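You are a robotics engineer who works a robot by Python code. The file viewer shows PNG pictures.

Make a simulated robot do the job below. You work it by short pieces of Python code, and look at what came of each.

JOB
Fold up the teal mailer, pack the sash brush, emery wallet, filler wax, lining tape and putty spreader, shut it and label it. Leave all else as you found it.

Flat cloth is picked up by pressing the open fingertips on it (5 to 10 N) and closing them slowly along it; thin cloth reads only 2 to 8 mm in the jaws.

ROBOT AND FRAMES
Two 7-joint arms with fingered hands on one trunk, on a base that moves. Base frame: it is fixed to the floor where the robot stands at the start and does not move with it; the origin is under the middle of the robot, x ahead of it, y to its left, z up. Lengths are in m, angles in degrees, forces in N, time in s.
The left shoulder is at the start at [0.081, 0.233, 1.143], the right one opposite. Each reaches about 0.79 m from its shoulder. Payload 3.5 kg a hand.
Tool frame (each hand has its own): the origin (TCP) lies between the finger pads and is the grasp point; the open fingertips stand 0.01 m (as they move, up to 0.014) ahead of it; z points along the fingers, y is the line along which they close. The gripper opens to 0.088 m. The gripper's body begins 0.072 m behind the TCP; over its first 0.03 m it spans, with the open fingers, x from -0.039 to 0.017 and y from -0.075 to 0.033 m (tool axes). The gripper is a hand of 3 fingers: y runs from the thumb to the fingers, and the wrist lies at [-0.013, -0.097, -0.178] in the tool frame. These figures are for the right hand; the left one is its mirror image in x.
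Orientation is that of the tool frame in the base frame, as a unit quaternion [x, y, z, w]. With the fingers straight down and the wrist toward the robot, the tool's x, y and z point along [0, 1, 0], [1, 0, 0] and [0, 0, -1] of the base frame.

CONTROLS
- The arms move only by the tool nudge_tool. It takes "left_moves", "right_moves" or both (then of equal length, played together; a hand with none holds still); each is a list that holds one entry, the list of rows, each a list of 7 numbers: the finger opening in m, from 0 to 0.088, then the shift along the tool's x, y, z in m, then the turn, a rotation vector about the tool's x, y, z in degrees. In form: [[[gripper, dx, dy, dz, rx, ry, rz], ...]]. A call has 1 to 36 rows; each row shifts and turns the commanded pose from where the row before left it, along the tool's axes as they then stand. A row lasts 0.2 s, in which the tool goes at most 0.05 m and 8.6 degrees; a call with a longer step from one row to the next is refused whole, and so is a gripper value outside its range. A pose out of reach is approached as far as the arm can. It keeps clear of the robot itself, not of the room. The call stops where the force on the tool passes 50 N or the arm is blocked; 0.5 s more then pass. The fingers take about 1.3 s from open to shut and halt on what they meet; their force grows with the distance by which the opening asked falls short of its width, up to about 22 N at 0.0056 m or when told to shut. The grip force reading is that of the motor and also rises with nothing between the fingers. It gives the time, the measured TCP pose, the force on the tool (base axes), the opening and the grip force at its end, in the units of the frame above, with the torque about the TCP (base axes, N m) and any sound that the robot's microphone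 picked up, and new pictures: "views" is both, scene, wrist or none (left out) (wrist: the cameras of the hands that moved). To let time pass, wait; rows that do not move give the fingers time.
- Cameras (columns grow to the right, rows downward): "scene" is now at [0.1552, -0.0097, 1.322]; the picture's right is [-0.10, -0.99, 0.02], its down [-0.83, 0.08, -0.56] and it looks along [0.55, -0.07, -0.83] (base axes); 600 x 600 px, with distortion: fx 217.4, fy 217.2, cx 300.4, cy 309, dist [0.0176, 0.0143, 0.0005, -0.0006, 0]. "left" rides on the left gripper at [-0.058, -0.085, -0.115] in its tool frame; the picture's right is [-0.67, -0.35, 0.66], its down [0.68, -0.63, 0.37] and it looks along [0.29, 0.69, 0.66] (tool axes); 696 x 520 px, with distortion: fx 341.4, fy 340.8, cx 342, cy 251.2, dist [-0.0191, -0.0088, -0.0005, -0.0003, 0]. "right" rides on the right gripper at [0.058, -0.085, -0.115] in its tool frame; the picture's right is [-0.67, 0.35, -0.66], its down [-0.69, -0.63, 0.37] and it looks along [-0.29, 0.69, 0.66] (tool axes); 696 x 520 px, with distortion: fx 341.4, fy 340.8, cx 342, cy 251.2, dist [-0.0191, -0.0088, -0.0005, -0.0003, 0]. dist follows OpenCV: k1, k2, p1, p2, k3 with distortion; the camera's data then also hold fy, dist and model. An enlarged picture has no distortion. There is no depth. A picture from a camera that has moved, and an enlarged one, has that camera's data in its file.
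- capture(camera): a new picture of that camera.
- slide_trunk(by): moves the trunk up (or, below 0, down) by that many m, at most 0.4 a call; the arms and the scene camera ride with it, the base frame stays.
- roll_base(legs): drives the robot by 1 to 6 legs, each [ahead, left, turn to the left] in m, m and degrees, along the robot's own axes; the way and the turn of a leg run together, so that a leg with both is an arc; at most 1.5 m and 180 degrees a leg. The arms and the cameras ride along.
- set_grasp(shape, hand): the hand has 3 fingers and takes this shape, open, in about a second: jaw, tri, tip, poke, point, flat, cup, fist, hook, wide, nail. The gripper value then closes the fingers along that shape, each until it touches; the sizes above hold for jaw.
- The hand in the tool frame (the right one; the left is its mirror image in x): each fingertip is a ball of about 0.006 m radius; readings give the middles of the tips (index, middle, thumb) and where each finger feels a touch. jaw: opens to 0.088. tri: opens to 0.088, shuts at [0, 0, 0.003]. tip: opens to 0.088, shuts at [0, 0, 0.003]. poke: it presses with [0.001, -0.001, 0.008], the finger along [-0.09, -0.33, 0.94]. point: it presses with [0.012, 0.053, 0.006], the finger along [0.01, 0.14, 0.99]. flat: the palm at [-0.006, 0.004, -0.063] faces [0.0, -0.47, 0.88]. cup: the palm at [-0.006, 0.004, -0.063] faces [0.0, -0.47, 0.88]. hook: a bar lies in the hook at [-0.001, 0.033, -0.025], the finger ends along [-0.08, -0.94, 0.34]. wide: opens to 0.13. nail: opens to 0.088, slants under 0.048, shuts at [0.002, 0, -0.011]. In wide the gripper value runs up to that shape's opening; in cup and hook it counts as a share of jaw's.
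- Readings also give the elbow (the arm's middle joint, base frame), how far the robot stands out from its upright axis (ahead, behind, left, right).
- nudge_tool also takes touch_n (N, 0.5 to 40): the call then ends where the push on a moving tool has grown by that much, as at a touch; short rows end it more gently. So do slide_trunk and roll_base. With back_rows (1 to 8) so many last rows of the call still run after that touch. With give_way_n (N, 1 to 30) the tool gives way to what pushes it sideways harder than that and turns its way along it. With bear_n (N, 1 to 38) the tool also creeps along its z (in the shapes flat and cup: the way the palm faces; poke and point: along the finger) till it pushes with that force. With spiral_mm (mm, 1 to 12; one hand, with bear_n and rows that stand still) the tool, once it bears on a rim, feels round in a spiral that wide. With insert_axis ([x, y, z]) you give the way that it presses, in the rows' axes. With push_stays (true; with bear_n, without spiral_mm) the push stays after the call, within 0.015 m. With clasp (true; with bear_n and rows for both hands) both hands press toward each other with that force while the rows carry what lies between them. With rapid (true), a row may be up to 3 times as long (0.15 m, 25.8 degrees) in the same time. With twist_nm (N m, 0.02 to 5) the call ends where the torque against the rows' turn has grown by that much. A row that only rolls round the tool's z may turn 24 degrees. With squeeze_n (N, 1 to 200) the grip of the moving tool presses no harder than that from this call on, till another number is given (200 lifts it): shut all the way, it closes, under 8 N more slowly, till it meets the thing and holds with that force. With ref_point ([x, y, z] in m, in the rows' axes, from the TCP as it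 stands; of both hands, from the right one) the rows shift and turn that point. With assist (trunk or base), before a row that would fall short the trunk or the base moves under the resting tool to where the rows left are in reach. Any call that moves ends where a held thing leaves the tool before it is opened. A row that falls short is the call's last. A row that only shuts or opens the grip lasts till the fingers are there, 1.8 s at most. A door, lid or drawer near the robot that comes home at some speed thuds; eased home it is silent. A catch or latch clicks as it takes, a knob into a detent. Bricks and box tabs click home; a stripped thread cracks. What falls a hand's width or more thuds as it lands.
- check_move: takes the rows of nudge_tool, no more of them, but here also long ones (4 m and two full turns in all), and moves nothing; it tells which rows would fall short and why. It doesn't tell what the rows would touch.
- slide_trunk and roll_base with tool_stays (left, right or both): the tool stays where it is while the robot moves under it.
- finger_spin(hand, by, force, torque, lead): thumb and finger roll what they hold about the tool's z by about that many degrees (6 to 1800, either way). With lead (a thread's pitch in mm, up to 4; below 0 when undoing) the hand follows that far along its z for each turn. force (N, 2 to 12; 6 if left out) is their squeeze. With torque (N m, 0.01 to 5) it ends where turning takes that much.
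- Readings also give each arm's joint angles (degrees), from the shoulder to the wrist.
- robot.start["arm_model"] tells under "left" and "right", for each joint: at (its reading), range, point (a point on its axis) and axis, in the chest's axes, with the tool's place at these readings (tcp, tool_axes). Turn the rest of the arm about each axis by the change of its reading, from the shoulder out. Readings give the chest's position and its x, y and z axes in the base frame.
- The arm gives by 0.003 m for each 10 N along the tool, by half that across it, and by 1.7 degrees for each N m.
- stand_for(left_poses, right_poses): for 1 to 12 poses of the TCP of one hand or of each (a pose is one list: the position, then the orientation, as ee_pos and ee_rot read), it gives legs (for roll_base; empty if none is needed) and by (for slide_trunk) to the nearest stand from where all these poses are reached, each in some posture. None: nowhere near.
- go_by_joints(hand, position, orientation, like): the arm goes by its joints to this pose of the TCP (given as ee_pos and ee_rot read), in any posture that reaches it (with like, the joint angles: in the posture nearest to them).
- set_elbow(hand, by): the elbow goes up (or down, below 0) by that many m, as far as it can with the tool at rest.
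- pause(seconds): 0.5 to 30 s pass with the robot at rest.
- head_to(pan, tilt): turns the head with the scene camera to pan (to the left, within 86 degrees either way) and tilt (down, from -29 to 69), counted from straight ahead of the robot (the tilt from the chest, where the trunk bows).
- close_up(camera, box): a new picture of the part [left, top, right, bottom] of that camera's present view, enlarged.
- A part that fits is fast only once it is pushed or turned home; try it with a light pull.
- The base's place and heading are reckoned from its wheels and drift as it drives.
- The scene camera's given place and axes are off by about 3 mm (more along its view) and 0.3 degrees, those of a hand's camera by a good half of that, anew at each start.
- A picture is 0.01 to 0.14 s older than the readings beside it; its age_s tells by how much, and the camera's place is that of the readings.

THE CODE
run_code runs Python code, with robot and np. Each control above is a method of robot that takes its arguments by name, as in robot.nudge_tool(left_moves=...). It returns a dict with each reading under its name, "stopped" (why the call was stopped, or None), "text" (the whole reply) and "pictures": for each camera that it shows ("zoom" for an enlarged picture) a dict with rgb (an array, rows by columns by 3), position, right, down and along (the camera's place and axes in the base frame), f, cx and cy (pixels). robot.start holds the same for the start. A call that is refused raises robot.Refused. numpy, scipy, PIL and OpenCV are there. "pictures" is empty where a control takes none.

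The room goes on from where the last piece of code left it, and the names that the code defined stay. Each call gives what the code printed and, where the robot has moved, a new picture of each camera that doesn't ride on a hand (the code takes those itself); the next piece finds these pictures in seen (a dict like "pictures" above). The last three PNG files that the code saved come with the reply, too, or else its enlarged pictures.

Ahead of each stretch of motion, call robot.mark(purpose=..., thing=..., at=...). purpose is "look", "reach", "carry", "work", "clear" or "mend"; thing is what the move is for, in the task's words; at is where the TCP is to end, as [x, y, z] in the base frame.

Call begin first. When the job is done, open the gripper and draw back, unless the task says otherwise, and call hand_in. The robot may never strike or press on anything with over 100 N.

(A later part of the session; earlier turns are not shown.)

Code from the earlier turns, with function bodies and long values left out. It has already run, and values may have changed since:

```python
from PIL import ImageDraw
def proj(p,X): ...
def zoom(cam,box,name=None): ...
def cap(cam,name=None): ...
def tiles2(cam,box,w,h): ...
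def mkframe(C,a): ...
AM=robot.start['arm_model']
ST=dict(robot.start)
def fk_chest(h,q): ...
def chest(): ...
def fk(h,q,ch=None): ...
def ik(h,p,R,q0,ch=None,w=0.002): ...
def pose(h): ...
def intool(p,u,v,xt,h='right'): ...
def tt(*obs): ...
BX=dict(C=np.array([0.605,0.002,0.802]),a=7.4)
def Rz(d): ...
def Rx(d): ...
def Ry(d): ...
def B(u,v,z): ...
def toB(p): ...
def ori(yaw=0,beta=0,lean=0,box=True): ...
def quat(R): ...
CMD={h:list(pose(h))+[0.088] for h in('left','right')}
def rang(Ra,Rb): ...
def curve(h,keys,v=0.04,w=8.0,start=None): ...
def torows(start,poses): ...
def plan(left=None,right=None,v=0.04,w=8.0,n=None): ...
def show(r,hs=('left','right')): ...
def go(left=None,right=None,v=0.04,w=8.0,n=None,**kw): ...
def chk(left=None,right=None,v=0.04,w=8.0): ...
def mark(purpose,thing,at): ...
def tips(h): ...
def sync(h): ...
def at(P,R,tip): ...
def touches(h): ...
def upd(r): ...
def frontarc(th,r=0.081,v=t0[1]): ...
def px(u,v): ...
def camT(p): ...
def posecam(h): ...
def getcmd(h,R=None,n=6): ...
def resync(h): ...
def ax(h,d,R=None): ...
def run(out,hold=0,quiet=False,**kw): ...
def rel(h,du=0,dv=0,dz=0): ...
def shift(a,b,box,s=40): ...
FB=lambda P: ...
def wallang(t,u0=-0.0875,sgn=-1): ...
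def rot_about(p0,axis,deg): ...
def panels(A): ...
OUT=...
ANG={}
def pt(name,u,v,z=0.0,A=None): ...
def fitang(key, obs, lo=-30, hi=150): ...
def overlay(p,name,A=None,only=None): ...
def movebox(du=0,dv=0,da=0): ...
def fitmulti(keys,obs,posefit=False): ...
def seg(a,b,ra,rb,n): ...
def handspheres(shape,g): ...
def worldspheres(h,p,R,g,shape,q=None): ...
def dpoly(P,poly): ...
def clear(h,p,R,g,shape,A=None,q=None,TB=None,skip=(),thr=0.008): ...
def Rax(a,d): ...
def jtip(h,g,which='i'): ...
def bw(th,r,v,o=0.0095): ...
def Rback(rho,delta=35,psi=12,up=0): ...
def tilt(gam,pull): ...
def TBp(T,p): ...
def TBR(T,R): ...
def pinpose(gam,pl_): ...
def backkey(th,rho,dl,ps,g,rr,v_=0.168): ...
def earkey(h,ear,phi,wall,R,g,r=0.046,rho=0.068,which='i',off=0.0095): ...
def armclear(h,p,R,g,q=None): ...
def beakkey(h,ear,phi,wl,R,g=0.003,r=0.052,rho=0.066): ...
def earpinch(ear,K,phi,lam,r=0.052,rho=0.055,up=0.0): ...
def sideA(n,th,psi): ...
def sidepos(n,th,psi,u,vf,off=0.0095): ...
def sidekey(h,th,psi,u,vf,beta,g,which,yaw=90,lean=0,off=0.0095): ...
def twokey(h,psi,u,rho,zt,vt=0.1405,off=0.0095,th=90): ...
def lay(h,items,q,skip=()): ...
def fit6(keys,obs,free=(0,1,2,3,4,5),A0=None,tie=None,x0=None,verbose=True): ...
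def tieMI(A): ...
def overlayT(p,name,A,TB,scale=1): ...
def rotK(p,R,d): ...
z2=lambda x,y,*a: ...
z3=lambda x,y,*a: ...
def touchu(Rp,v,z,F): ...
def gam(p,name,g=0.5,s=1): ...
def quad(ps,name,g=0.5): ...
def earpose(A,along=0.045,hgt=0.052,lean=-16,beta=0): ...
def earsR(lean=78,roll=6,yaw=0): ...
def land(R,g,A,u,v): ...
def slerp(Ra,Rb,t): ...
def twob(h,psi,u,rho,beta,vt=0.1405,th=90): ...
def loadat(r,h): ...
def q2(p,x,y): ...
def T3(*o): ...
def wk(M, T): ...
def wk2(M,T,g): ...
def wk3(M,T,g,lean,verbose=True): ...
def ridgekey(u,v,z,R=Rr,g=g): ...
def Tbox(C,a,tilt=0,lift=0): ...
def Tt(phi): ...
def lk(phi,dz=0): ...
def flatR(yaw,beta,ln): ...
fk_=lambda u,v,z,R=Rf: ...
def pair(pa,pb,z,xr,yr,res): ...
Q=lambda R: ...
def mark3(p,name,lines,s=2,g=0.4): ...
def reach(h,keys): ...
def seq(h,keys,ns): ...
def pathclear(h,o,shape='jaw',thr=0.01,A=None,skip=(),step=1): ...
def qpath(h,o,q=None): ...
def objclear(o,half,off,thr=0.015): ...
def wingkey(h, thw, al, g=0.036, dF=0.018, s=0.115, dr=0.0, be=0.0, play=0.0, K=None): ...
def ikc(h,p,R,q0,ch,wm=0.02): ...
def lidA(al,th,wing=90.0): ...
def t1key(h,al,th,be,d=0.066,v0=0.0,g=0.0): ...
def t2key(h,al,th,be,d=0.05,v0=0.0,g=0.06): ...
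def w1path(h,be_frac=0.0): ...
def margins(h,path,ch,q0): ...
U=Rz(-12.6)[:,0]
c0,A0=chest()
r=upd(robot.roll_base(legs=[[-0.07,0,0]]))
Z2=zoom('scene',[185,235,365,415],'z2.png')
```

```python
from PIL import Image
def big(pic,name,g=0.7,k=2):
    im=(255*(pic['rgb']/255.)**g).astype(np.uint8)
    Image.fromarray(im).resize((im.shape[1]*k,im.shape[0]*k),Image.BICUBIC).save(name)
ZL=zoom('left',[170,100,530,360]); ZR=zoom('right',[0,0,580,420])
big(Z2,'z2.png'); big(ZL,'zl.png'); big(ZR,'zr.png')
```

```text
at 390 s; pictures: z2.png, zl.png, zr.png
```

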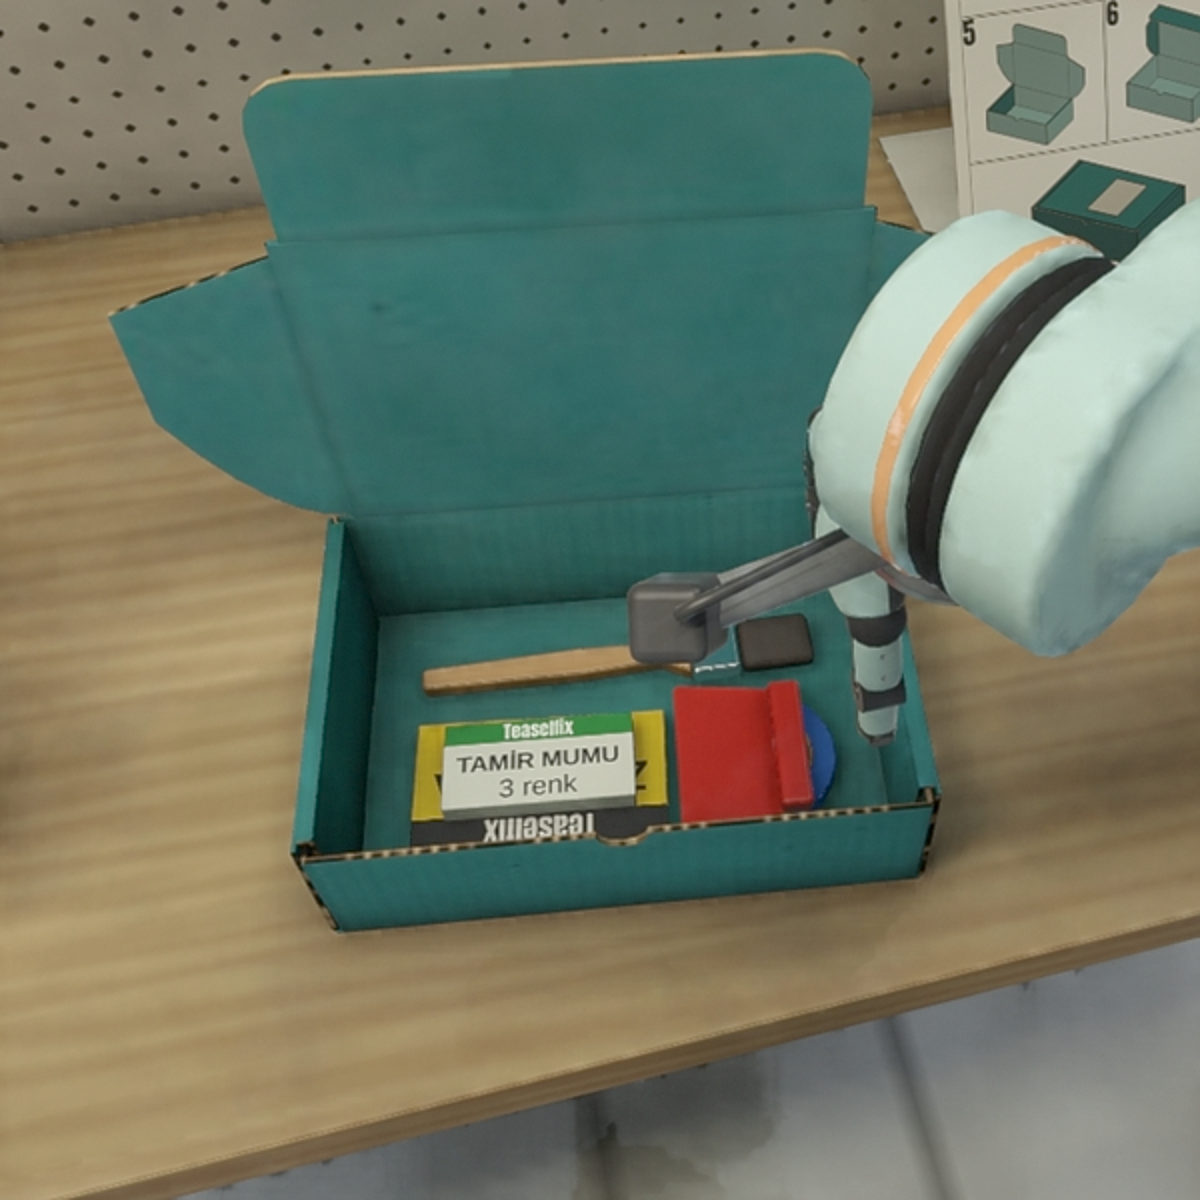

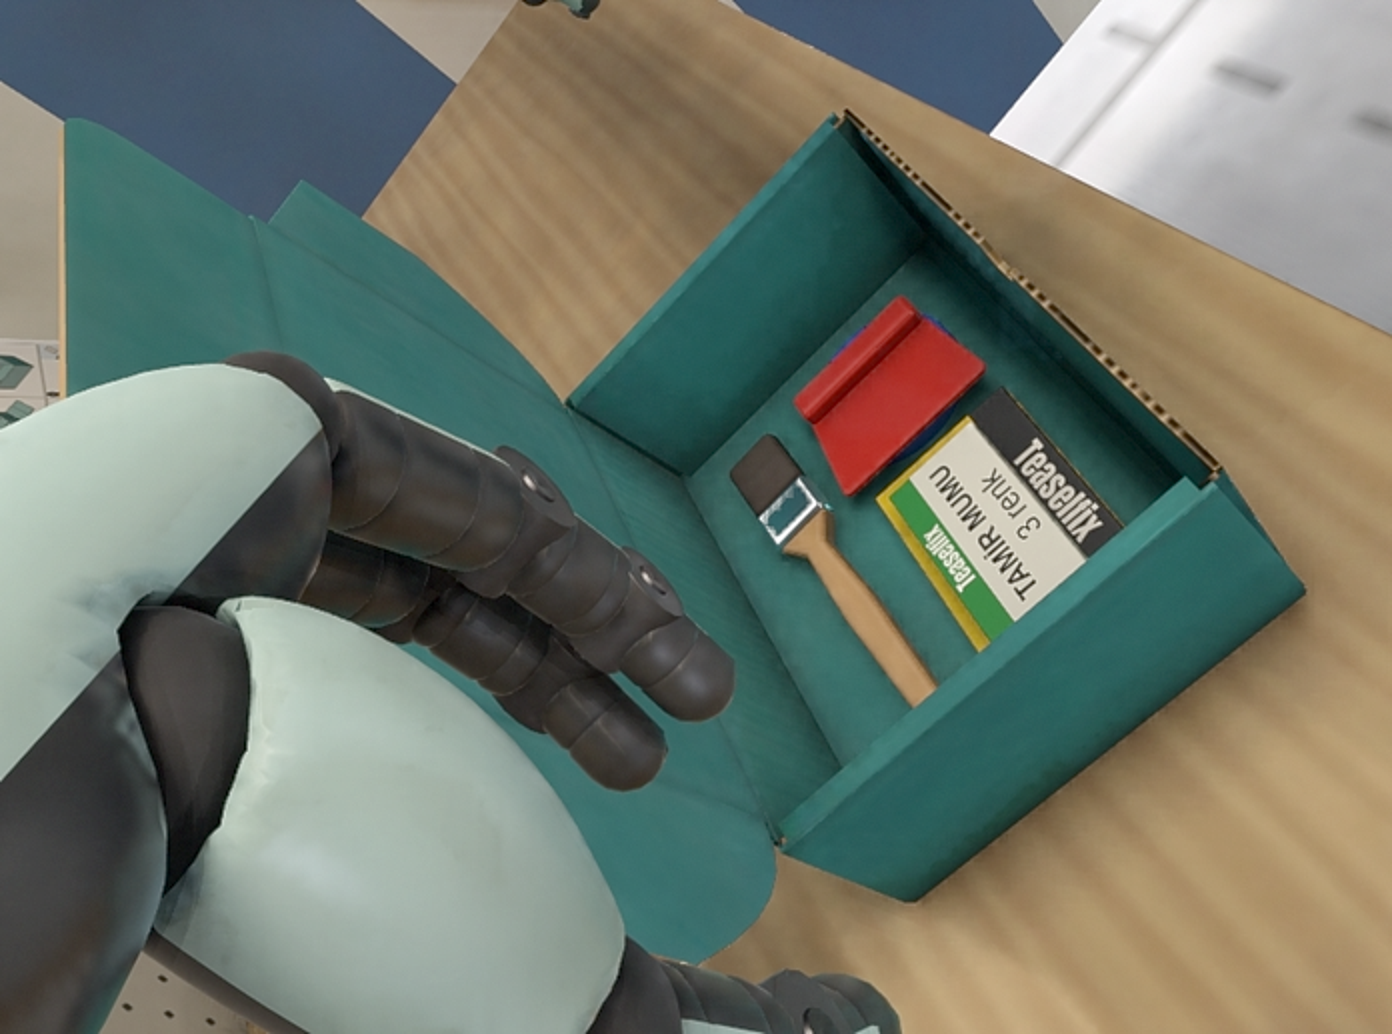

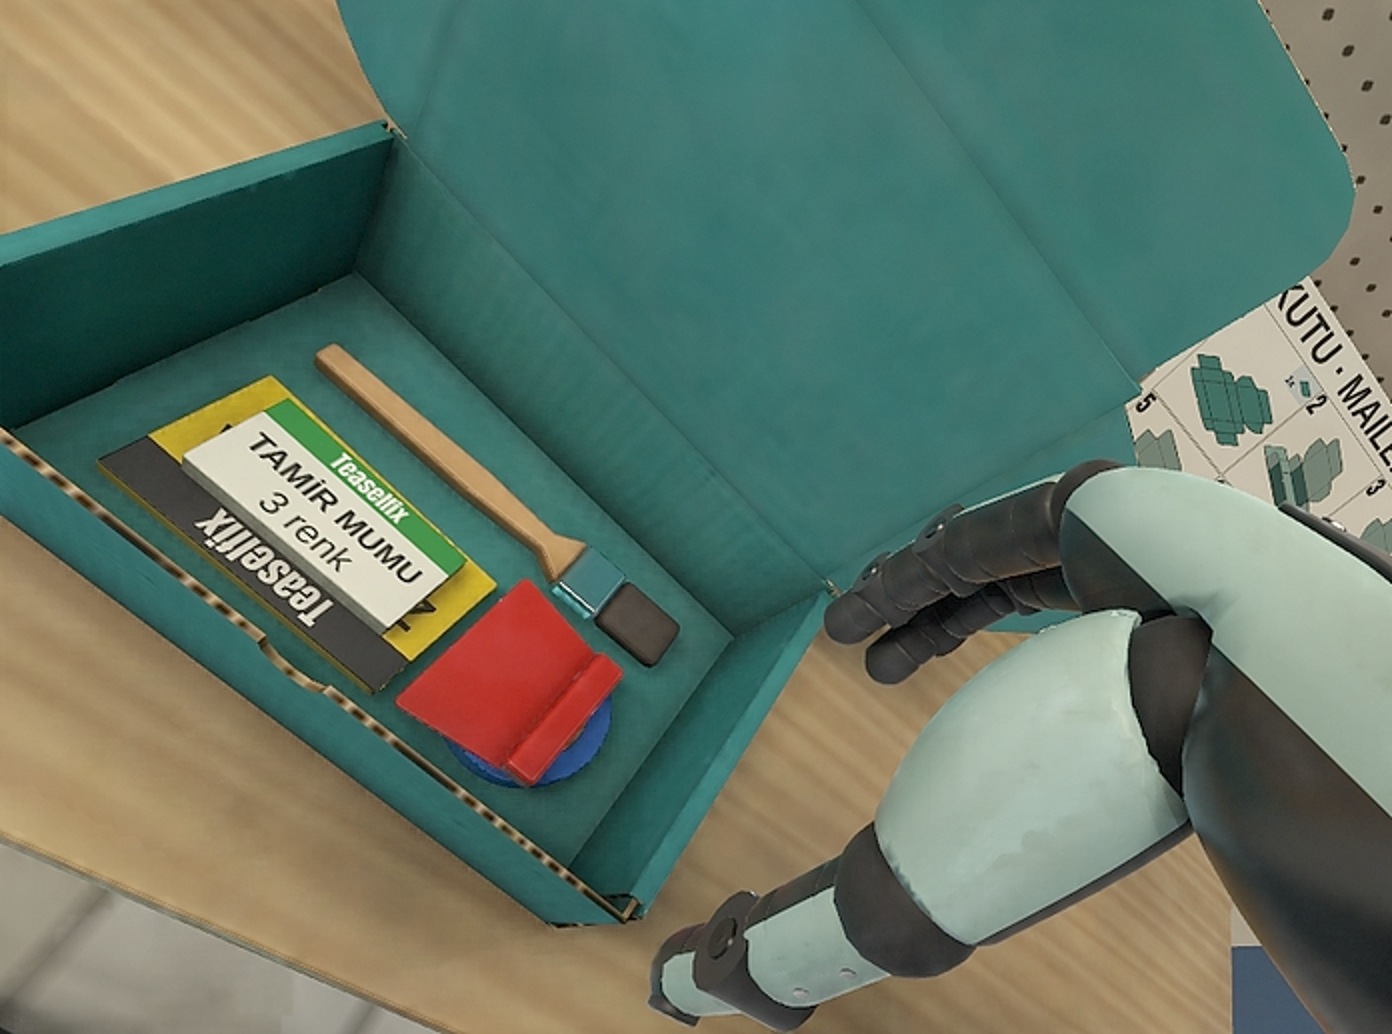

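```python
zl=lambda x,y,*a:(ZL,x/2,y/2)+a
zr_=lambda x,y,*a:(ZR,x/2,y/2)+a
oS=[z2(266,243,'lid',0.338,0.122),z2(876,207,'lid',0.338,-0.122),z2(110,315,'WL',0.307,0.194),z2(156,421,'WL',0.243,0.194),z2(303,859,'F',-0.168,0.130),z2(934,803,'F',-0.168,-0.130),z2(338,932,'base',-0.089,0.132,-0.003),z2(924,876,'base',-0.089,-0.132,-0.003),z2(380,616,'base',0.086,0.125,0)]
oL=[zl(252,217,'lid',0.338,-0.122),zl(302,180,'WR',0.307,-0.194),zl(846,111,'F',-0.168,-0.130),zl(1220,469,'F',-0.168,0.130),zl(1306,592,'base',-0.0875,0.134,-0.003),zl(912,903,'base',0.0875,0.134,-0.003),zl(686,477,'base',0.086,-0.125,0)]
oR=[zr_(1141,393,'lid',0.338,-0.122),zr_(624,919,'F',-0.168,-0.130),zr_(356,272,'base',0.086,0.125,0),zr_(735,637,'base',0.086,-0.125,0),zr_(405,137,'K',0.168,0.122)]
for o_ in(oS,oL,oR): fit6(['lid'],o_,free=(0,1,5))
fit6(['lid','WL','WR'],oS+oL,free=(0,1,5))
A_,TB_=fit6(['lid','WL','WR'],oS+oL+oR,free=(0,1,5))
```

```text
{'lid': 0.8} pose mm/deg [0.4 0.3 0.  0.  0.  0. ] 
res [[0.8, -0.1], [-0.6, -0.4], [-1.0, 0.2], [0.3, 0.9], [0.1, -0.9], [-0.8, -1.3], [2.1, 1.7], [-2.4, 2.4], [1.2, -1.0]]
{'lid': -0.0} pose mm/deg [-1.4 -1.8  0.   0.   0.  -0.3] 
res [[-2.4, -0.7], [-2.0, -3.6], [0.1, -1.7], [-0.6, 0.4], [2.2, 0.2], [0.5, 0.5], [-1.6, 1.6]]
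{'lid': -0.1} pose mm/deg [ 2.2 -1.5  0.   0.   0.   0.2] 
res [[-5.0, -0.5], [-0.3, -1.6], [-0.1, 1.9], [-2.6, -0.7], [0.8, 9.2]]
{'lid': 0.8, 'WL': 0.1, 'WR': 1.3} pose mm/deg [-0.7 -0.2  0.   0.   0.  -0. ] 
res [[1.3, 0.5], [0.2, 0.3], [-0.3, -0.3], [1.0, 0.4], [0.4, -0.0], [-0.2, -0.2], [2.4, 2.6], [-1.8, 3.5], [1.8, -0.3], [-1.5, -0.5], [-2.5, -1.6], [-0.6, 0.0], [0.2, 1.1], [3.1, 1.1], [1.5, 2.3], [-1.9, 3.9]]
{'lid': 1.0, 'WL': 0.6, 'WR': 1.9} pose mm/deg [ 0.3 -0.4  0.   0.   0.   0. ] 
res [[1.6, 0.2], [0.3, -0.1], [-0.1, -0.2], [1.3, 0.4], [0.9, -0.9], [-0.1, -1.2], [2.9, 1.7], [-1.6, 2.5], [2.0, -1.0], [-1.9, -0.1], [-2.5, -1.6], [-1.6, 0.8], [-0.8, 1.6], [2.0, 1.5], [0.7, 2.7], [-2.7, 4.5], [-6.3, 1.6], [-2.9, -0.2], [-2.6, 1.7], [-4.3, 0.3], [-1.7, 8.8]]
at 390 s; pictures: none, as the robot has not moved
```

```python
ANG.update(lid=0.8,WL=0.4,WR=1.6)
for h in('left','right'):
    q=np.array([75,35,-40,45,151,-137,-43.])
    for a_,kw in [((1,-0.8),dict(s=0.19,play=0.008)),((1,-0.8),dict(s=0.15,play=0.008)),((1,-0.8),dict(play=0.004)),((1,-0.8),{}),((30,0),{}),((60,0),{}),((90,0),{}),((98,0),{}),((98,15),{}),((95,25),{}),((93,36),{}),((90,34),dict(s=0.14,play=0.004)),((90,34),dict(s=0.17,play=0.004))]:
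        (p,R,g),A,dT=wingkey(h,*a_,**kw); q,e=ikc(h,p,R,q,chest())
        print(h,a_,kw,toB(p).round(3),round(dT,3),q.round(),clear(h,p,R,g,'jaw',A=A,q=q,thr=0.004)[:6])
```

```text
left (1, -0.8) {'s': 0.19, 'play': 0.008} [0.089 0.166 0.273] 0.063 [  85.   26.  -32.   21.  149. -152.  -45.] []
left (1, -0.8) {'s': 0.15, 'play': 0.008} [0.088 0.166 0.233] 0.063 [  81.   24.  -26.   21.  138. -147.  -52.] [(3.0, 'mtip', 'WL')]
left (1, -0.8) {'play': 0.004} [0.087 0.166 0.198] 0.065 [  75.   25.  -25.   27.  132. -138.  -53.] [(1.0, 'mtip', 'WL'), (1.1, 'mprox', 'WL'), (1.1, 'ttip', 'WL'), (1.3, 'mmid', 'WL'), (2.3, 'tmid', 'WL')]
left (1, -0.8) {} [0.087 0.167 0.198] 0.066 [  72.   27.  -27.   35.  132. -134.  -49.] [(-1.5, 'mprox', 'WL'), (-1.1, 'mmid', 'WL'), (-1.0, 'mtip', 'WL'), (-0.9, 'ttip', 'WL'), (-0.1, 'tmid', 'WL'), (3.9, 'mmid', 'lid')]
left (30, 0) {} [0.064 0.159 0.198] 0.066 [  55.   38.  -26.   72.  119. -107.  -23.] [(-1.5, 'mprox', 'WL'), (-1.1, 'mmid', 'WL'), (-1.0, 'mtip', 'WL'), (-0.9, 'ttip', 'WL'), (-0.1, 'tmid', 'WL'), (3.5, 'mmid', 'lid')]
left (60, 0) {} [0.049 0.141 0.198] 0.066 [ 49.  44. -30.  93.  98. -87.   9.] [(-1.5, 'mprox', 'WL'), (-1.1, 'mmid', 'WL'), (-1.0, 'mtip', 'WL'), (-0.9, 'ttip', 'WL'), (-0.1, 'tmid', 'WL'), (2.9, 'mmid', 'lid')]
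left (90, 0) {} [0.045 0.118 0.198] 0.066 [ 53.  47. -43. 105.  76. -85.  55.] [(-1.5, 'mprox', 'WL'), (-1.1, 'mmid', 'WL'), (-1.0, 'mtip', 'WL'), (-0.9, 'ttip', 'WL'), (-0.5, 'mmid', 'lid'), (-0.1, 'tmid', 'WL')]
left (98, 0) {} [0.046 0.112 0.198] 0.066 [ 59.  50. -52. 106.  73. -84.  70.] [(-1.9, 'mmid', 'lid'), (-1.5, 'mprox', 'WL'), (-1.1, 'mmid', 'WL'), (-1.0, 'mtip', 'WL'), (-0.9, 'ttip', 'WL'), (-0.5, 'mprox', 'lid')]
left (98, 15) {} [0.017 0.112 0.182] 0.066 [ 44.  49. -47. 120.  47. -84.  75.] [(-1.9, 'mmid', 'lid'), (-1.5, 'mprox', 'WL'), (-1.1, 'mmid', 'WL'), (-1.0, 'mtip', 'WL'), (-0.9, 'ttip', 'WL'), (-0.5, 'mprox', 'lid')]
left (95, 25) {} [-0.     0.115  0.168] 0.066 [ 28.  43. -39. 125.  28. -78.  62.] [(-1.5, 'mprox', 'WL'), (-1.4, 'mmid', 'lid'), (-1.1, 'mmid', 'WL'), (-1.0, 'mtip', 'WL'), (-0.9, 'ttip', 'WL'), (-0.1, 'tmid', 'WL')]
left (93, 36) {} [-0.016  0.116  0.149] 0.066 [ 13.  35. -35. 126.   6. -62.  50.] [(-1.5, 'mprox', 'WL'), (-1.1, 'mmid', 'WL'), (-1.0, 'mmid', 'lid'), (-1.0, 'mtip', 'WL'), (-0.9, 'ttip', 'WL'), (-0.1, 'tmid', 'WL')]
left (90, 34) {'s': 0.14, 'play': 0.004} [-0.027  0.119  0.173] 0.065 [ 11.  31. -25. 131.  23. -67.  28.] [(-0.4, 'mmid', 'tuck'), (-0.1, 'mmid', 'lid'), (0.4, 'mprox', 'tuck'), (1.0, 'mtip', 'WL'), (1.1, 'ttip', 'WL'), (1.3, 'mmid', 'WL')]
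left (90, 34) {'s': 0.17, 'play': 0.004} [-0.044  0.119  0.198] 0.065 [  7.  21. -19. 136.  29. -76.  19.] [(-1.7, 'mmid', 'tuck'), (-1.0, 'mprox', 'tuck')]
right (1, -0.8) {'s': 0.19, 'play': 0.008} [ 0.089 -0.166  0.273] 0.063 [  85.   22.  -28.   22.  144. -149.  -45.] []
right (1, -0.8) {'s': 0.15, 'play': 0.008} [ 0.088 -0.166  0.233] 0.063 [  82.   20.  -23.   21.  133. -144.  -52.] [(3.0, 'mtip', 'WR')]
right (1, -0.8) {'play': 0.004} [ 0.087 -0.166  0.198] 0.065 [  75.   21.  -24.   28.  128. -135.  -52.] [(1.0, 'mtip', 'WR'), (1.1, 'mprox', 'WR'), (1.1, 'ttip', 'WR'), (1.3, 'mmid', 'WR'), (2.3, 'tmid', 'WR')]
right (1, -0.8) {} [ 0.087 -0.167  0.198] 0.066 [  72.   23.  -25.   35.  129. -131.  -48.] [(-1.5, 'mprox', 'WR'), (-1.1, 'mmid', 'WR'), (-1.0, 'mtip', 'WR'), (-0.9, 'ttip', 'WR'), (-0.1, 'tmid', 'WR'), (3.9, 'mmid', 'lid')]
right (30, 0) {} [ 0.064 -0.159  0.198] 0.066 [  56.   34.  -27.   72.  116. -105.  -21.] [(-1.5, 'mprox', 'WR'), (-1.1, 'mmid', 'WR'), (-1.0, 'mtip', 'WR'), (-0.9, 'ttip', 'WR'), (-0.1, 'tmid', 'WR'), (3.5, 'mmid', 'lid')]
right (60, 0) {} [ 0.049 -0.141  0.198] 0.066 [ 51.  41. -33.  93.  94. -86.  13.] [(-1.5, 'mprox', 'WR'), (-1.1, 'mmid', 'WR'), (-1.0, 'mtip', 'WR'), (-0.9, 'ttip', 'WR'), (-0.1, 'tmid', 'WR'), (2.9, 'mmid', 'lid')]
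right (90, 0) {} [ 0.045 -0.118  0.198] 0.066 [ 56.  43. -46. 103.  74. -86.  60.] [(-1.5, 'mprox', 'WR'), (-1.1, 'mmid', 'WR'), (-1.0, 'mtip', 'WR'), (-0.9, 'ttip', 'WR'), (-0.5, 'mmid', 'lid'), (-0.1, 'tmid', 'WR')]
right (98, 0) {} [ 0.046 -0.112  0.198] 0.066 [ 63.  45. -56. 104.  72. -86.  75.] [(-1.9, 'mmid', 'lid'), (-1.5, 'mprox', 'WR'), (-1.1, 'mmid', 'WR'), (-1.0, 'mtip', 'WR'), (-0.9, 'ttip', 'WR'), (-0.5, 'mprox', 'lid')]
right (98, 15) {} [ 0.017 -0.112  0.182] 0.066 [ 49.  45. -53. 118.  46. -87.  81.] [(-1.9, 'mmid', 'lid'), (-1.5, 'mprox', 'WR'), (-1.1, 'mmid', 'WR'), (-1.0, 'mtip', 'WR'), (-0.9, 'ttip', 'WR'), (-0.5, 'mprox', 'lid')]
right (95, 25) {} [-0.    -0.115  0.168] 0.066 [ 34.  40. -47. 123.  27. -82.  70.] [(-1.5, 'mprox', 'WR'), (-1.4, 'mmid', 'lid'), (-1.1, 'mmid', 'WR'), (-1.0, 'mtip', 'WR'), (-0.9, 'ttip', 'WR'), (-0.1, 'tmid', 'WR')]
right (93, 36) {} [-0.016 -0.116  0.149] 0.066 [ 20.  35. -44. 124.   3. -68.  60.] [(-1.5, 'mprox', 'WR'), (-1.1, 'mmid', 'WR'), (-1.0, 'mmid', 'lid'), (-1.0, 'mtip', 'WR'), (-0.9, 'ttip', 'WR'), (-0.1, 'tmid', 'WR')]
right (90, 34) {'s': 0.14, 'play': 0.004} [-0.027 -0.119  0.173] 0.065 [ 16.  30. -33. 129.  18. -71.  37.] [(-0.4, 'mmid', 'tuck'), (-0.1, 'mmid', 'lid'), (0.4, 'mprox', 'tuck'), (1.0, 'mtip', 'WR'), (1.1, 'ttip', 'WR'), (1.3, 'mmid', 'WR')]
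right (90, 34) {'s': 0.17, 'play': 0.004} [-0.044 -0.119  0.198] 0.065 [ 11.  19. -26. 135.  23. -78.  26.] [(-1.7, 'mmid', 'tuck'), (-1.0, 'mprox', 'tuck')]
at 390 s; pictures: none, as the robot has not moved
```

```python
GW=0.033
def wk(h,thw,al,**kw):
    kw.setdefault('g',GW); kw.setdefault('dF',0.020)
    return wingkey(h,thw,al,**kw)
th0={'left':0.4,'right':1.6}
E={h:wk(h,th0[h],-0.8,s=0.178,play=0.014,dF=0.028,g=0.038)[0] for h in th0}
for h in E:
    y=E[h][1][:,1]@Rz(BX['a']); print(h,toB(E[h][0]),np.degrees(np.arctan2(y[1],y[0])))
kL=[(B(0.04,0.24,0.295),ori(-105),0.04),E['left']]
kR=[(B(-0.04,-0.16,0.255),ori(45),0.06),(B(0.04,-0.2,0.278),ori(95),0.045),E['right']]
out=plan(left=kL,right=kR,v=0.03); print(len(out['left']))
for h in out: pathclear(h,out[h],thr=0.015)
chk(left=kL,right=kR,v=0.03)
```

```text
left [0.0892 0.1754 0.2606] -132.4636975669201
right [ 0.0881 -0.1753  0.2606] 131.263710341044
17
left 16 [0.725 0.152 1.064] [] 0.0032
left q end [  89.   24.  -54.   11.  164. -150.  -60.]
right q end [  90.   22.  -57.   11.  164. -145.  -60.]
17 rows: every row is in reach
left fingertips at the last pose, as now bent (base frame): [[0.7, 0.141, 1.061], [0.708, 0.13, 1.06], [0.746, 0.167, 1.061]]
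right fingertips at the last pose, as now bent (base frame): [[0.622, -0.157, 1.061], [0.635, -0.15, 1.061], [0.666, -0.227, 1.06]]
at 390 s; pictures: scene
```

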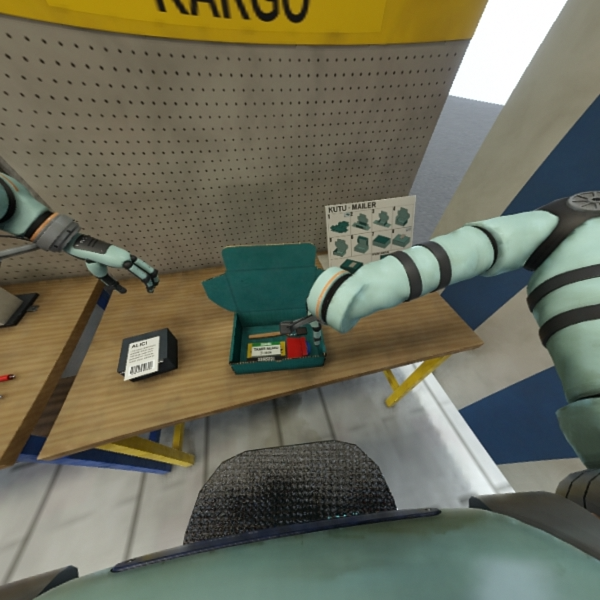

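```python
SG={'left':1,'right':-1}
def wk(h,thw,al,lean=0.0,**kw):
    kw.setdefault('g',GW); kw.setdefault('dF',0.020)
    return wingkey(h,thw,al,be=-SG[h]*lean,**kw)
E={h:wk(h,th0[h],-0.8,s=0.175,play=0.010,dF=0.026,g=0.038,lean=12)[0] for h in th0}
for h in E:
    y=E[h][1][:,1]@Rz(BX['a']); print(h,toB(E[h][0]),np.degrees(np.arctan2(y[1],y[0])),E[h][1][:,2]@Rz(BX['a']))
    q=np.array([75,35,-40,45,151,-137,-43.])
    for a_,kw in [((th0[h],-0.8),dict(s=0.175,play=0.010,dF=0.026,g=0.038,lean=12)),((th0[h],-0.8),dict(s=0.145,play=0.010,dF=0.024,g=0.038,lean=9)),((th0[h],-0.8),dict(s=0.12,play=0.007,dF=0.022,g=0.035,lean=4)),((10,-0.8),dict(lean=2))]:
        (p,R,g),A,dT=wk(h,*a_,**kw); q,e=ikc(h,p,R,q,chest())
        T=panels(A)['W'+h[0].upper()]; th=(toB(p+R@jtip(h,g,'t'))-T[:3,3])@T[:3,:3]
        print('  ',toB(p).round(3),round(dT,3),q.round(),'thumb',th.round(4),clear(h,p,R,g,'jaw',A=A,q=q,thr=0.007)[:6])
```

```text
left [0.0879 0.1743 0.2594] -126.83295700822814 [ 0.1942  0.0015 -0.981 ]
   [0.088 0.174 0.259] 0.072 [  74.   38.  -39.   53.  142. -129.  -55.] thumb [ 0.35    0.1941 -0.0129] []
   [0.088 0.172 0.229] 0.07 [  73.   34.  -37.   47.  140. -131.  -57.] thumb [ 0.3188  0.1921 -0.0132] [(4.0, 'mtip', 'WL'), (6.6, 'mmid', 'WL')]
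   [0.088 0.169 0.203] 0.066 [  74.   28.  -32.   35.  136. -136.  -57.] thumb [ 0.2915  0.1884 -0.0121] [(2.4, 'ttip', 'WL'), (2.5, 'mtip', 'WL'), (2.8, 'tmid', 'WL'), (4.0, 'mmid', 'WL'), (6.5, 'mprox', 'WL')]
   [0.08  0.166 0.198] 0.065 [  65.   33.  -29.   51.  130. -123.  -43.] thumb [ 0.2855  0.1871 -0.0087] [(-1.0, 'mtip', 'WL'), (-1.0, 'ttip', 'WL'), (-0.4, 'tmid', 'WL'), (-0.3, 'mmid', 'WL'), (0.6, 'mprox', 'WL'), (5.9, 'mmid', 'lid')]
right [ 0.0868 -0.1742  0.2594] 125.63426236399802 [ 0.1942 -0.0058 -0.981 ]
   [ 0.087 -0.174  0.259] 0.072 [  74.   35.  -38.   54.  138. -126.  -52.] thumb [ 0.35   -0.1941 -0.0129] []
   [ 0.087 -0.172  0.229] 0.07 [  73.   31.  -36.   49.  136. -128.  -54.] thumb [ 0.3188 -0.1921 -0.0132] [(4.0, 'mtip', 'WR'), (6.6, 'mmid', 'WR')]
   [ 0.087 -0.169  0.203] 0.066 [  73.   25.  -31.   37.  133. -132.  -54.] thumb [ 0.2915 -0.1884 -0.0121] [(2.4, 'ttip', 'WR'), (2.5, 'mtip', 'WR'), (2.8, 'tmid', 'WR'), (4.0, 'mmid', 'WR'), (6.5, 'mprox', 'WR')]
   [ 0.08  -0.166  0.198] 0.065 [  66.   29.  -29.   52.  127. -121.  -41.] thumb [ 0.2855 -0.1871 -0.0087] [(-1.0, 'mtip', 'WR'), (-1.0, 'ttip', 'WR'), (-0.4, 'tmid', 'WR'), (-0.3, 'mmid', 'WR'), (0.6, 'mprox', 'WR'), (5.9, 'mmid', 'lid')]
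at 390 s; pictures: none, as the robot has not moved
```

```python
kL=[(B(0.04,0.24,0.295),ori(-105),0.04),E['left']]
kR=[(B(-0.04,-0.16,0.255),ori(45),0.06),(B(0.04,-0.2,0.280),ori(95),0.045),E['right']]
out=plan(left=kL,right=kR,v=0.03); print(len(out['left']))
for h in out: pathclear(h,out[h],thr=0.012)
t=robot.check_move(left_moves=[torows(CMD['left'],out['left'])],right_moves=[torows(CMD['right'],out['right'])])['text']; print(t[:200])
if t.startswith('every'):
    mark('reach','teal mailer lid wings',E['right'][0])
    r=run(out,hold=1)
    Z2=zoom('scene',[175,205,375,405]); big(Z2,'z2.png')
    a=cap('left','l.png'); b=cap('right','r.png')
```

```text
16
left q end [  75.   39.  -43.   53.  144. -126.  -57.]
right q end [  81.   41.  -59.   55.  148. -112.  -62.]
every row is in reach
left fingertips at the last pose, as now bent (base frame): [[0.701, 0.138, 1.055], [0.71, 0.127, 1.058], [0.744, 0.168, 1.063]]
right fingertips at the last pose, as now bent (b
  left err mm [-0.5  0.9 -0.6] cmd-target [-0.2  0.2 -0.3] deg 0.43
  right err mm [ 0.9 -0.8 -0.6] cmd-target [-0.3 -0.5 -0.2] deg 0.35
t 394.2 stopped: None
  left pos [0.7231, 0.152, 1.0618] box [0.0874 0.1752 0.2588] F [-0.2 -0.5  0.3] gap 0.0388 gf 0.0 q [73.9, 41.1, -42.2, 56.7, 144.5, -126.2, -55.0] elb [0.5235, 0.3586, 1.1973]
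  right pos [0.6462, -0.1896, 1.0618] box [ 0.0877 -0.175   0.2588] F [0.2 0.3 0.5] gap 0.0371 gf 0.0 q [81.0, 42.5, -59.6, 58.5, 148.3, -110.2, -60.5] elb [0.379, -0.3245, 1.2289]
  > left joints allow a turn about the tool's z of: [40.0, -180.0]
  > right joints allow a turn about the tool's z of: [180.0, -50.0]
at 394 s; pictures: scene, z2.png, l.png, r.png
```

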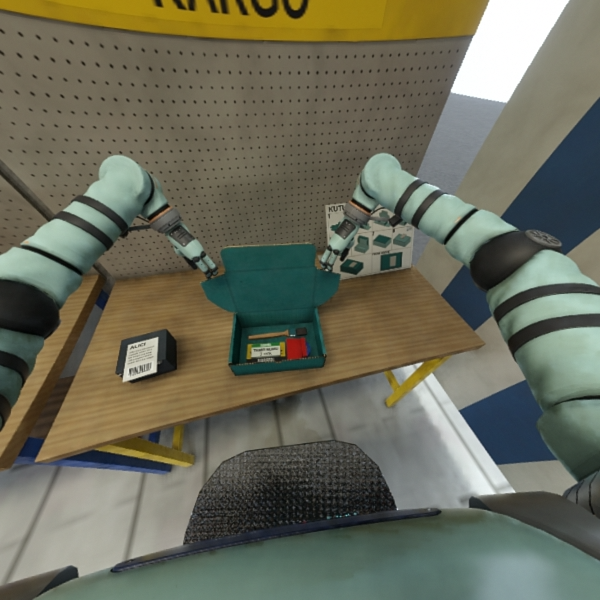

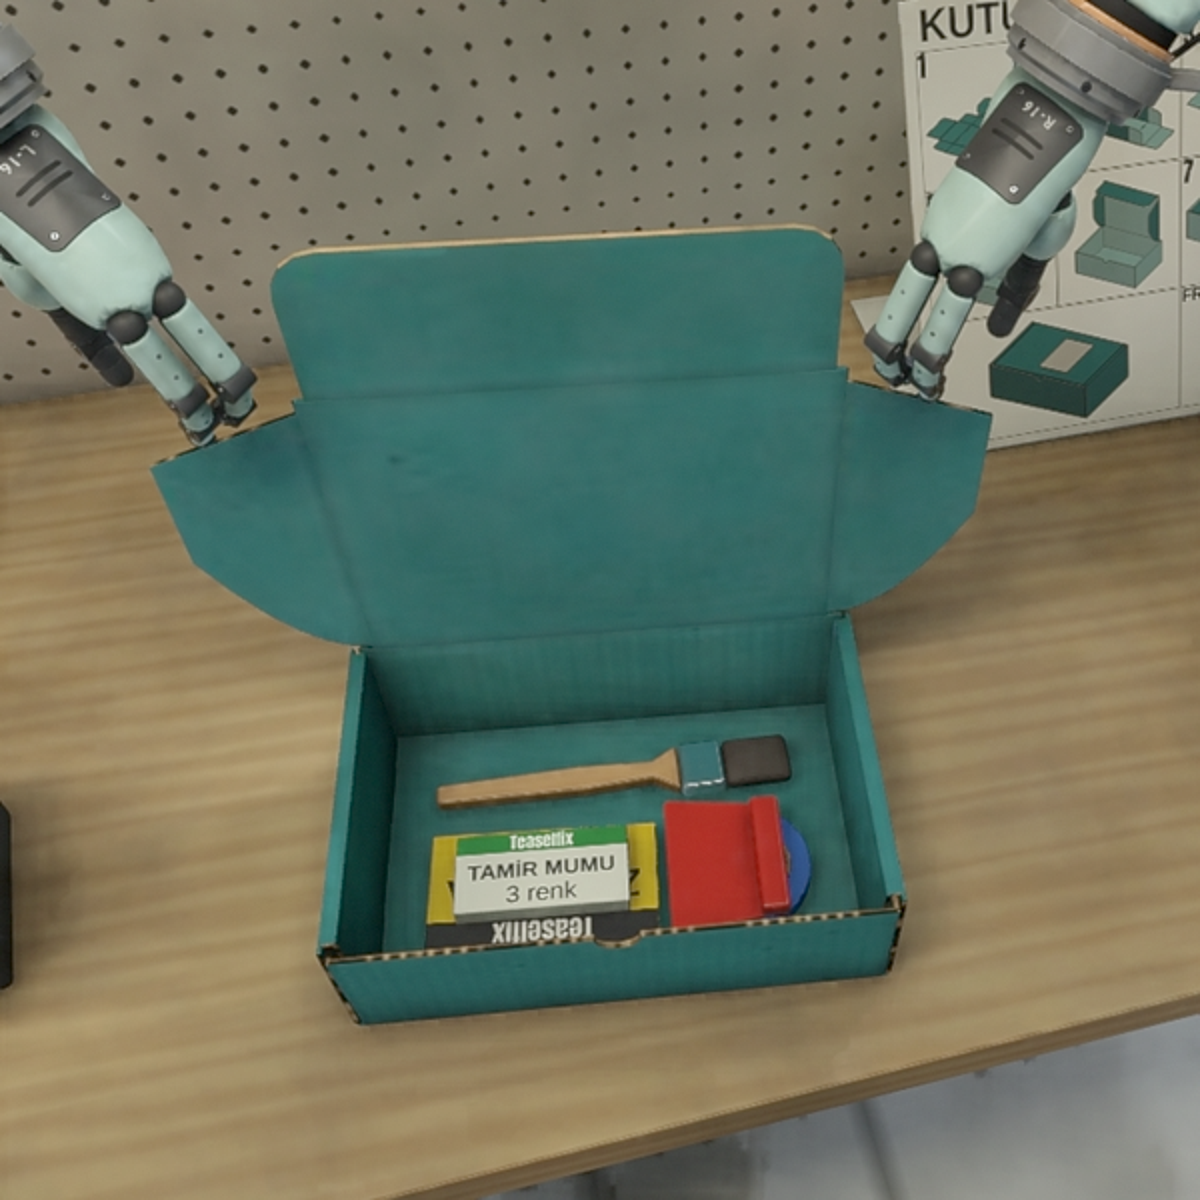

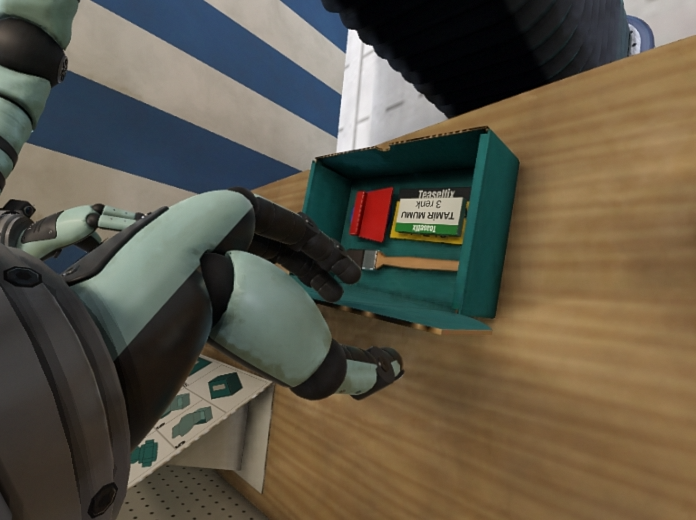

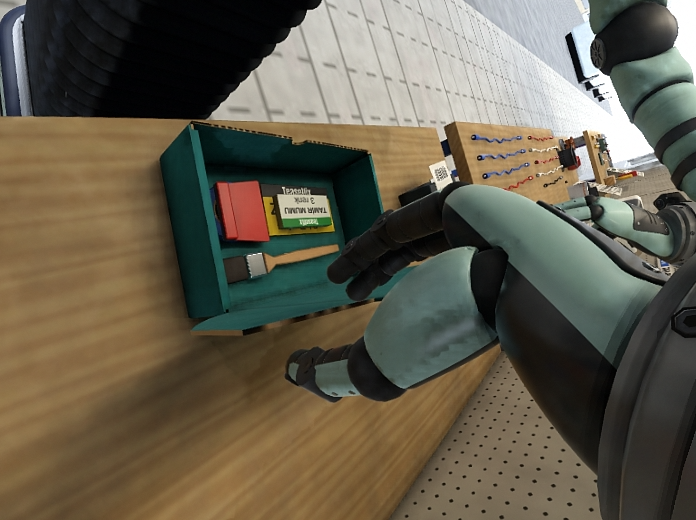

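```python
ZL=zoom('left',[280,220,520,400]); ZR=zoom('right',[170,220,410,400])
def marks(pic,name,h,A=None,g=0.7,k=1):
    I=Image.fromarray((255*(pic['rgb']/255.)**g).astype(np.uint8)).resize((pic['rgb'].shape[1]*k,pic['rgb'].shape[0]*k),Image.BICUBIC); D=ImageDraw.Draw(I); T=panels(A or ANG)
    for n in('WL','WR','lid','tuck','F'):
        for u,v in OUT[n]:
            P=B(*(T[n]@[u,v,0,1])[:3]); d=P-pic['position']
            if d@pic['along']>0.03:
                x,y=(proj(pic,P)[0]+0.5)*k; D.ellipse([x-2,y-2,x+2,y+2],fill=(255,40,40))
    for hh in ([h] if h else ['left','right']):
        for t in tips(hh):
            x,y=(proj(pic,t)[0]+0.5)*k; D.ellipse([x-2,y-2,x+2,y+2],fill=(255,255,0))
    I.save(name)
marks(ZL,'zl.png','left'); marks(ZR,'zr.png','right'); marks(Z2,'z2.png',None,k=2)
```

```text
at 394 s; pictures: zl.png, zr.png, z2.png
```

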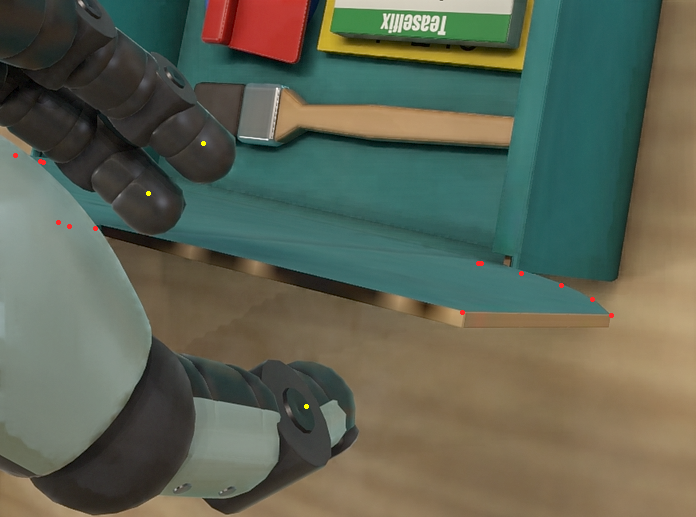

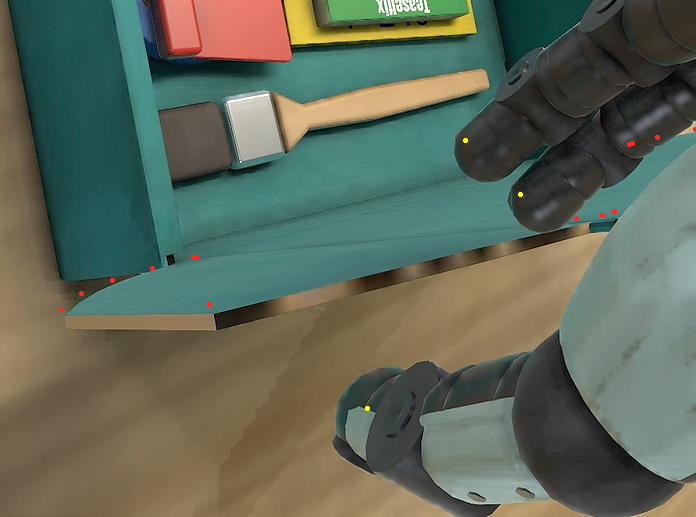

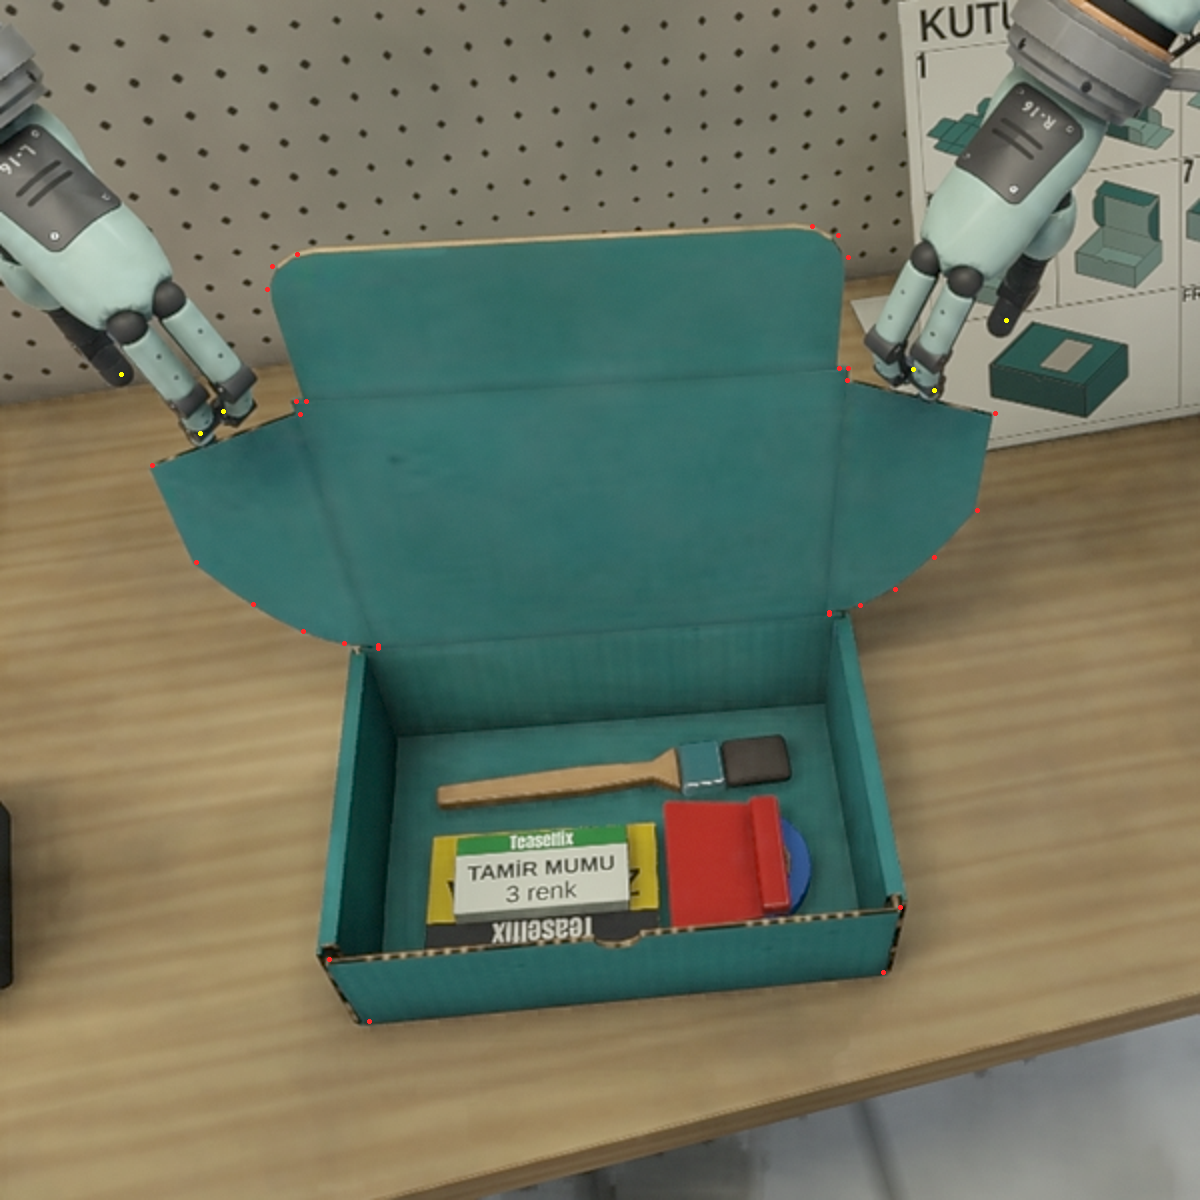

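```python
ks={h:[wk(h,th0[h],-0.8,s=0.145,play=0.010,dF=0.024,g=0.038,lean=9)[0],wk(h,th0[h],-0.8,s=0.118,play=0.007,dF=0.021,g=0.035,lean=4)[0]] for h in th0}
r=go(left=ks['left'],right=ks['right'],v=0.01,touch_n=2.5)
ZL=zoom('left',[280,220,520,400]); ZR=zoom('right',[170,220,410,400]); Z2=zoom('scene',[175,205,375,405])
marks(ZL,'zl.png','left'); marks(ZR,'zr.png','right'); marks(Z2,'z2.png',None,k=2)
```

```text
left err mm [ 0.4  0.3 -1.2] cmd-target [-0.2  0.2 -0.2] deg 0.39
  right err mm [-0.2 -1.  -0.3] cmd-target [-0.2 -0.6 -0.2] deg 0.25
t 397.1 stopped: None
  left pos [0.7224, 0.1455, 1.003] box [0.0882 0.1687 0.2   ] F [ 0.5 -0.6  0.2] gap 0.0365 gf 0.0 q [73.5, 32.9, -44.2, 40.3, 144.1, -128.5, -59.4] elb [0.53, 0.3202, 1.1803]
  right pos [0.6464, -0.1838, 1.0039] box [ 0.0866 -0.1693  0.2009] F [-0.5  0.3 -0.4] gap 0.0349 gf 0.1 q [77.6, 33.3, -58.2, 43.3, 149.1, -115.8, -62.5] elb [0.3953, -0.2882, 1.1971]
  > left joints allow a turn about the tool's z of: [10.0, -190.0]
  > right joints allow a turn about the tool's z of: [190.0, -20.0]
at 397 s; pictures: scene, zl.png, zr.png, z2.png
```

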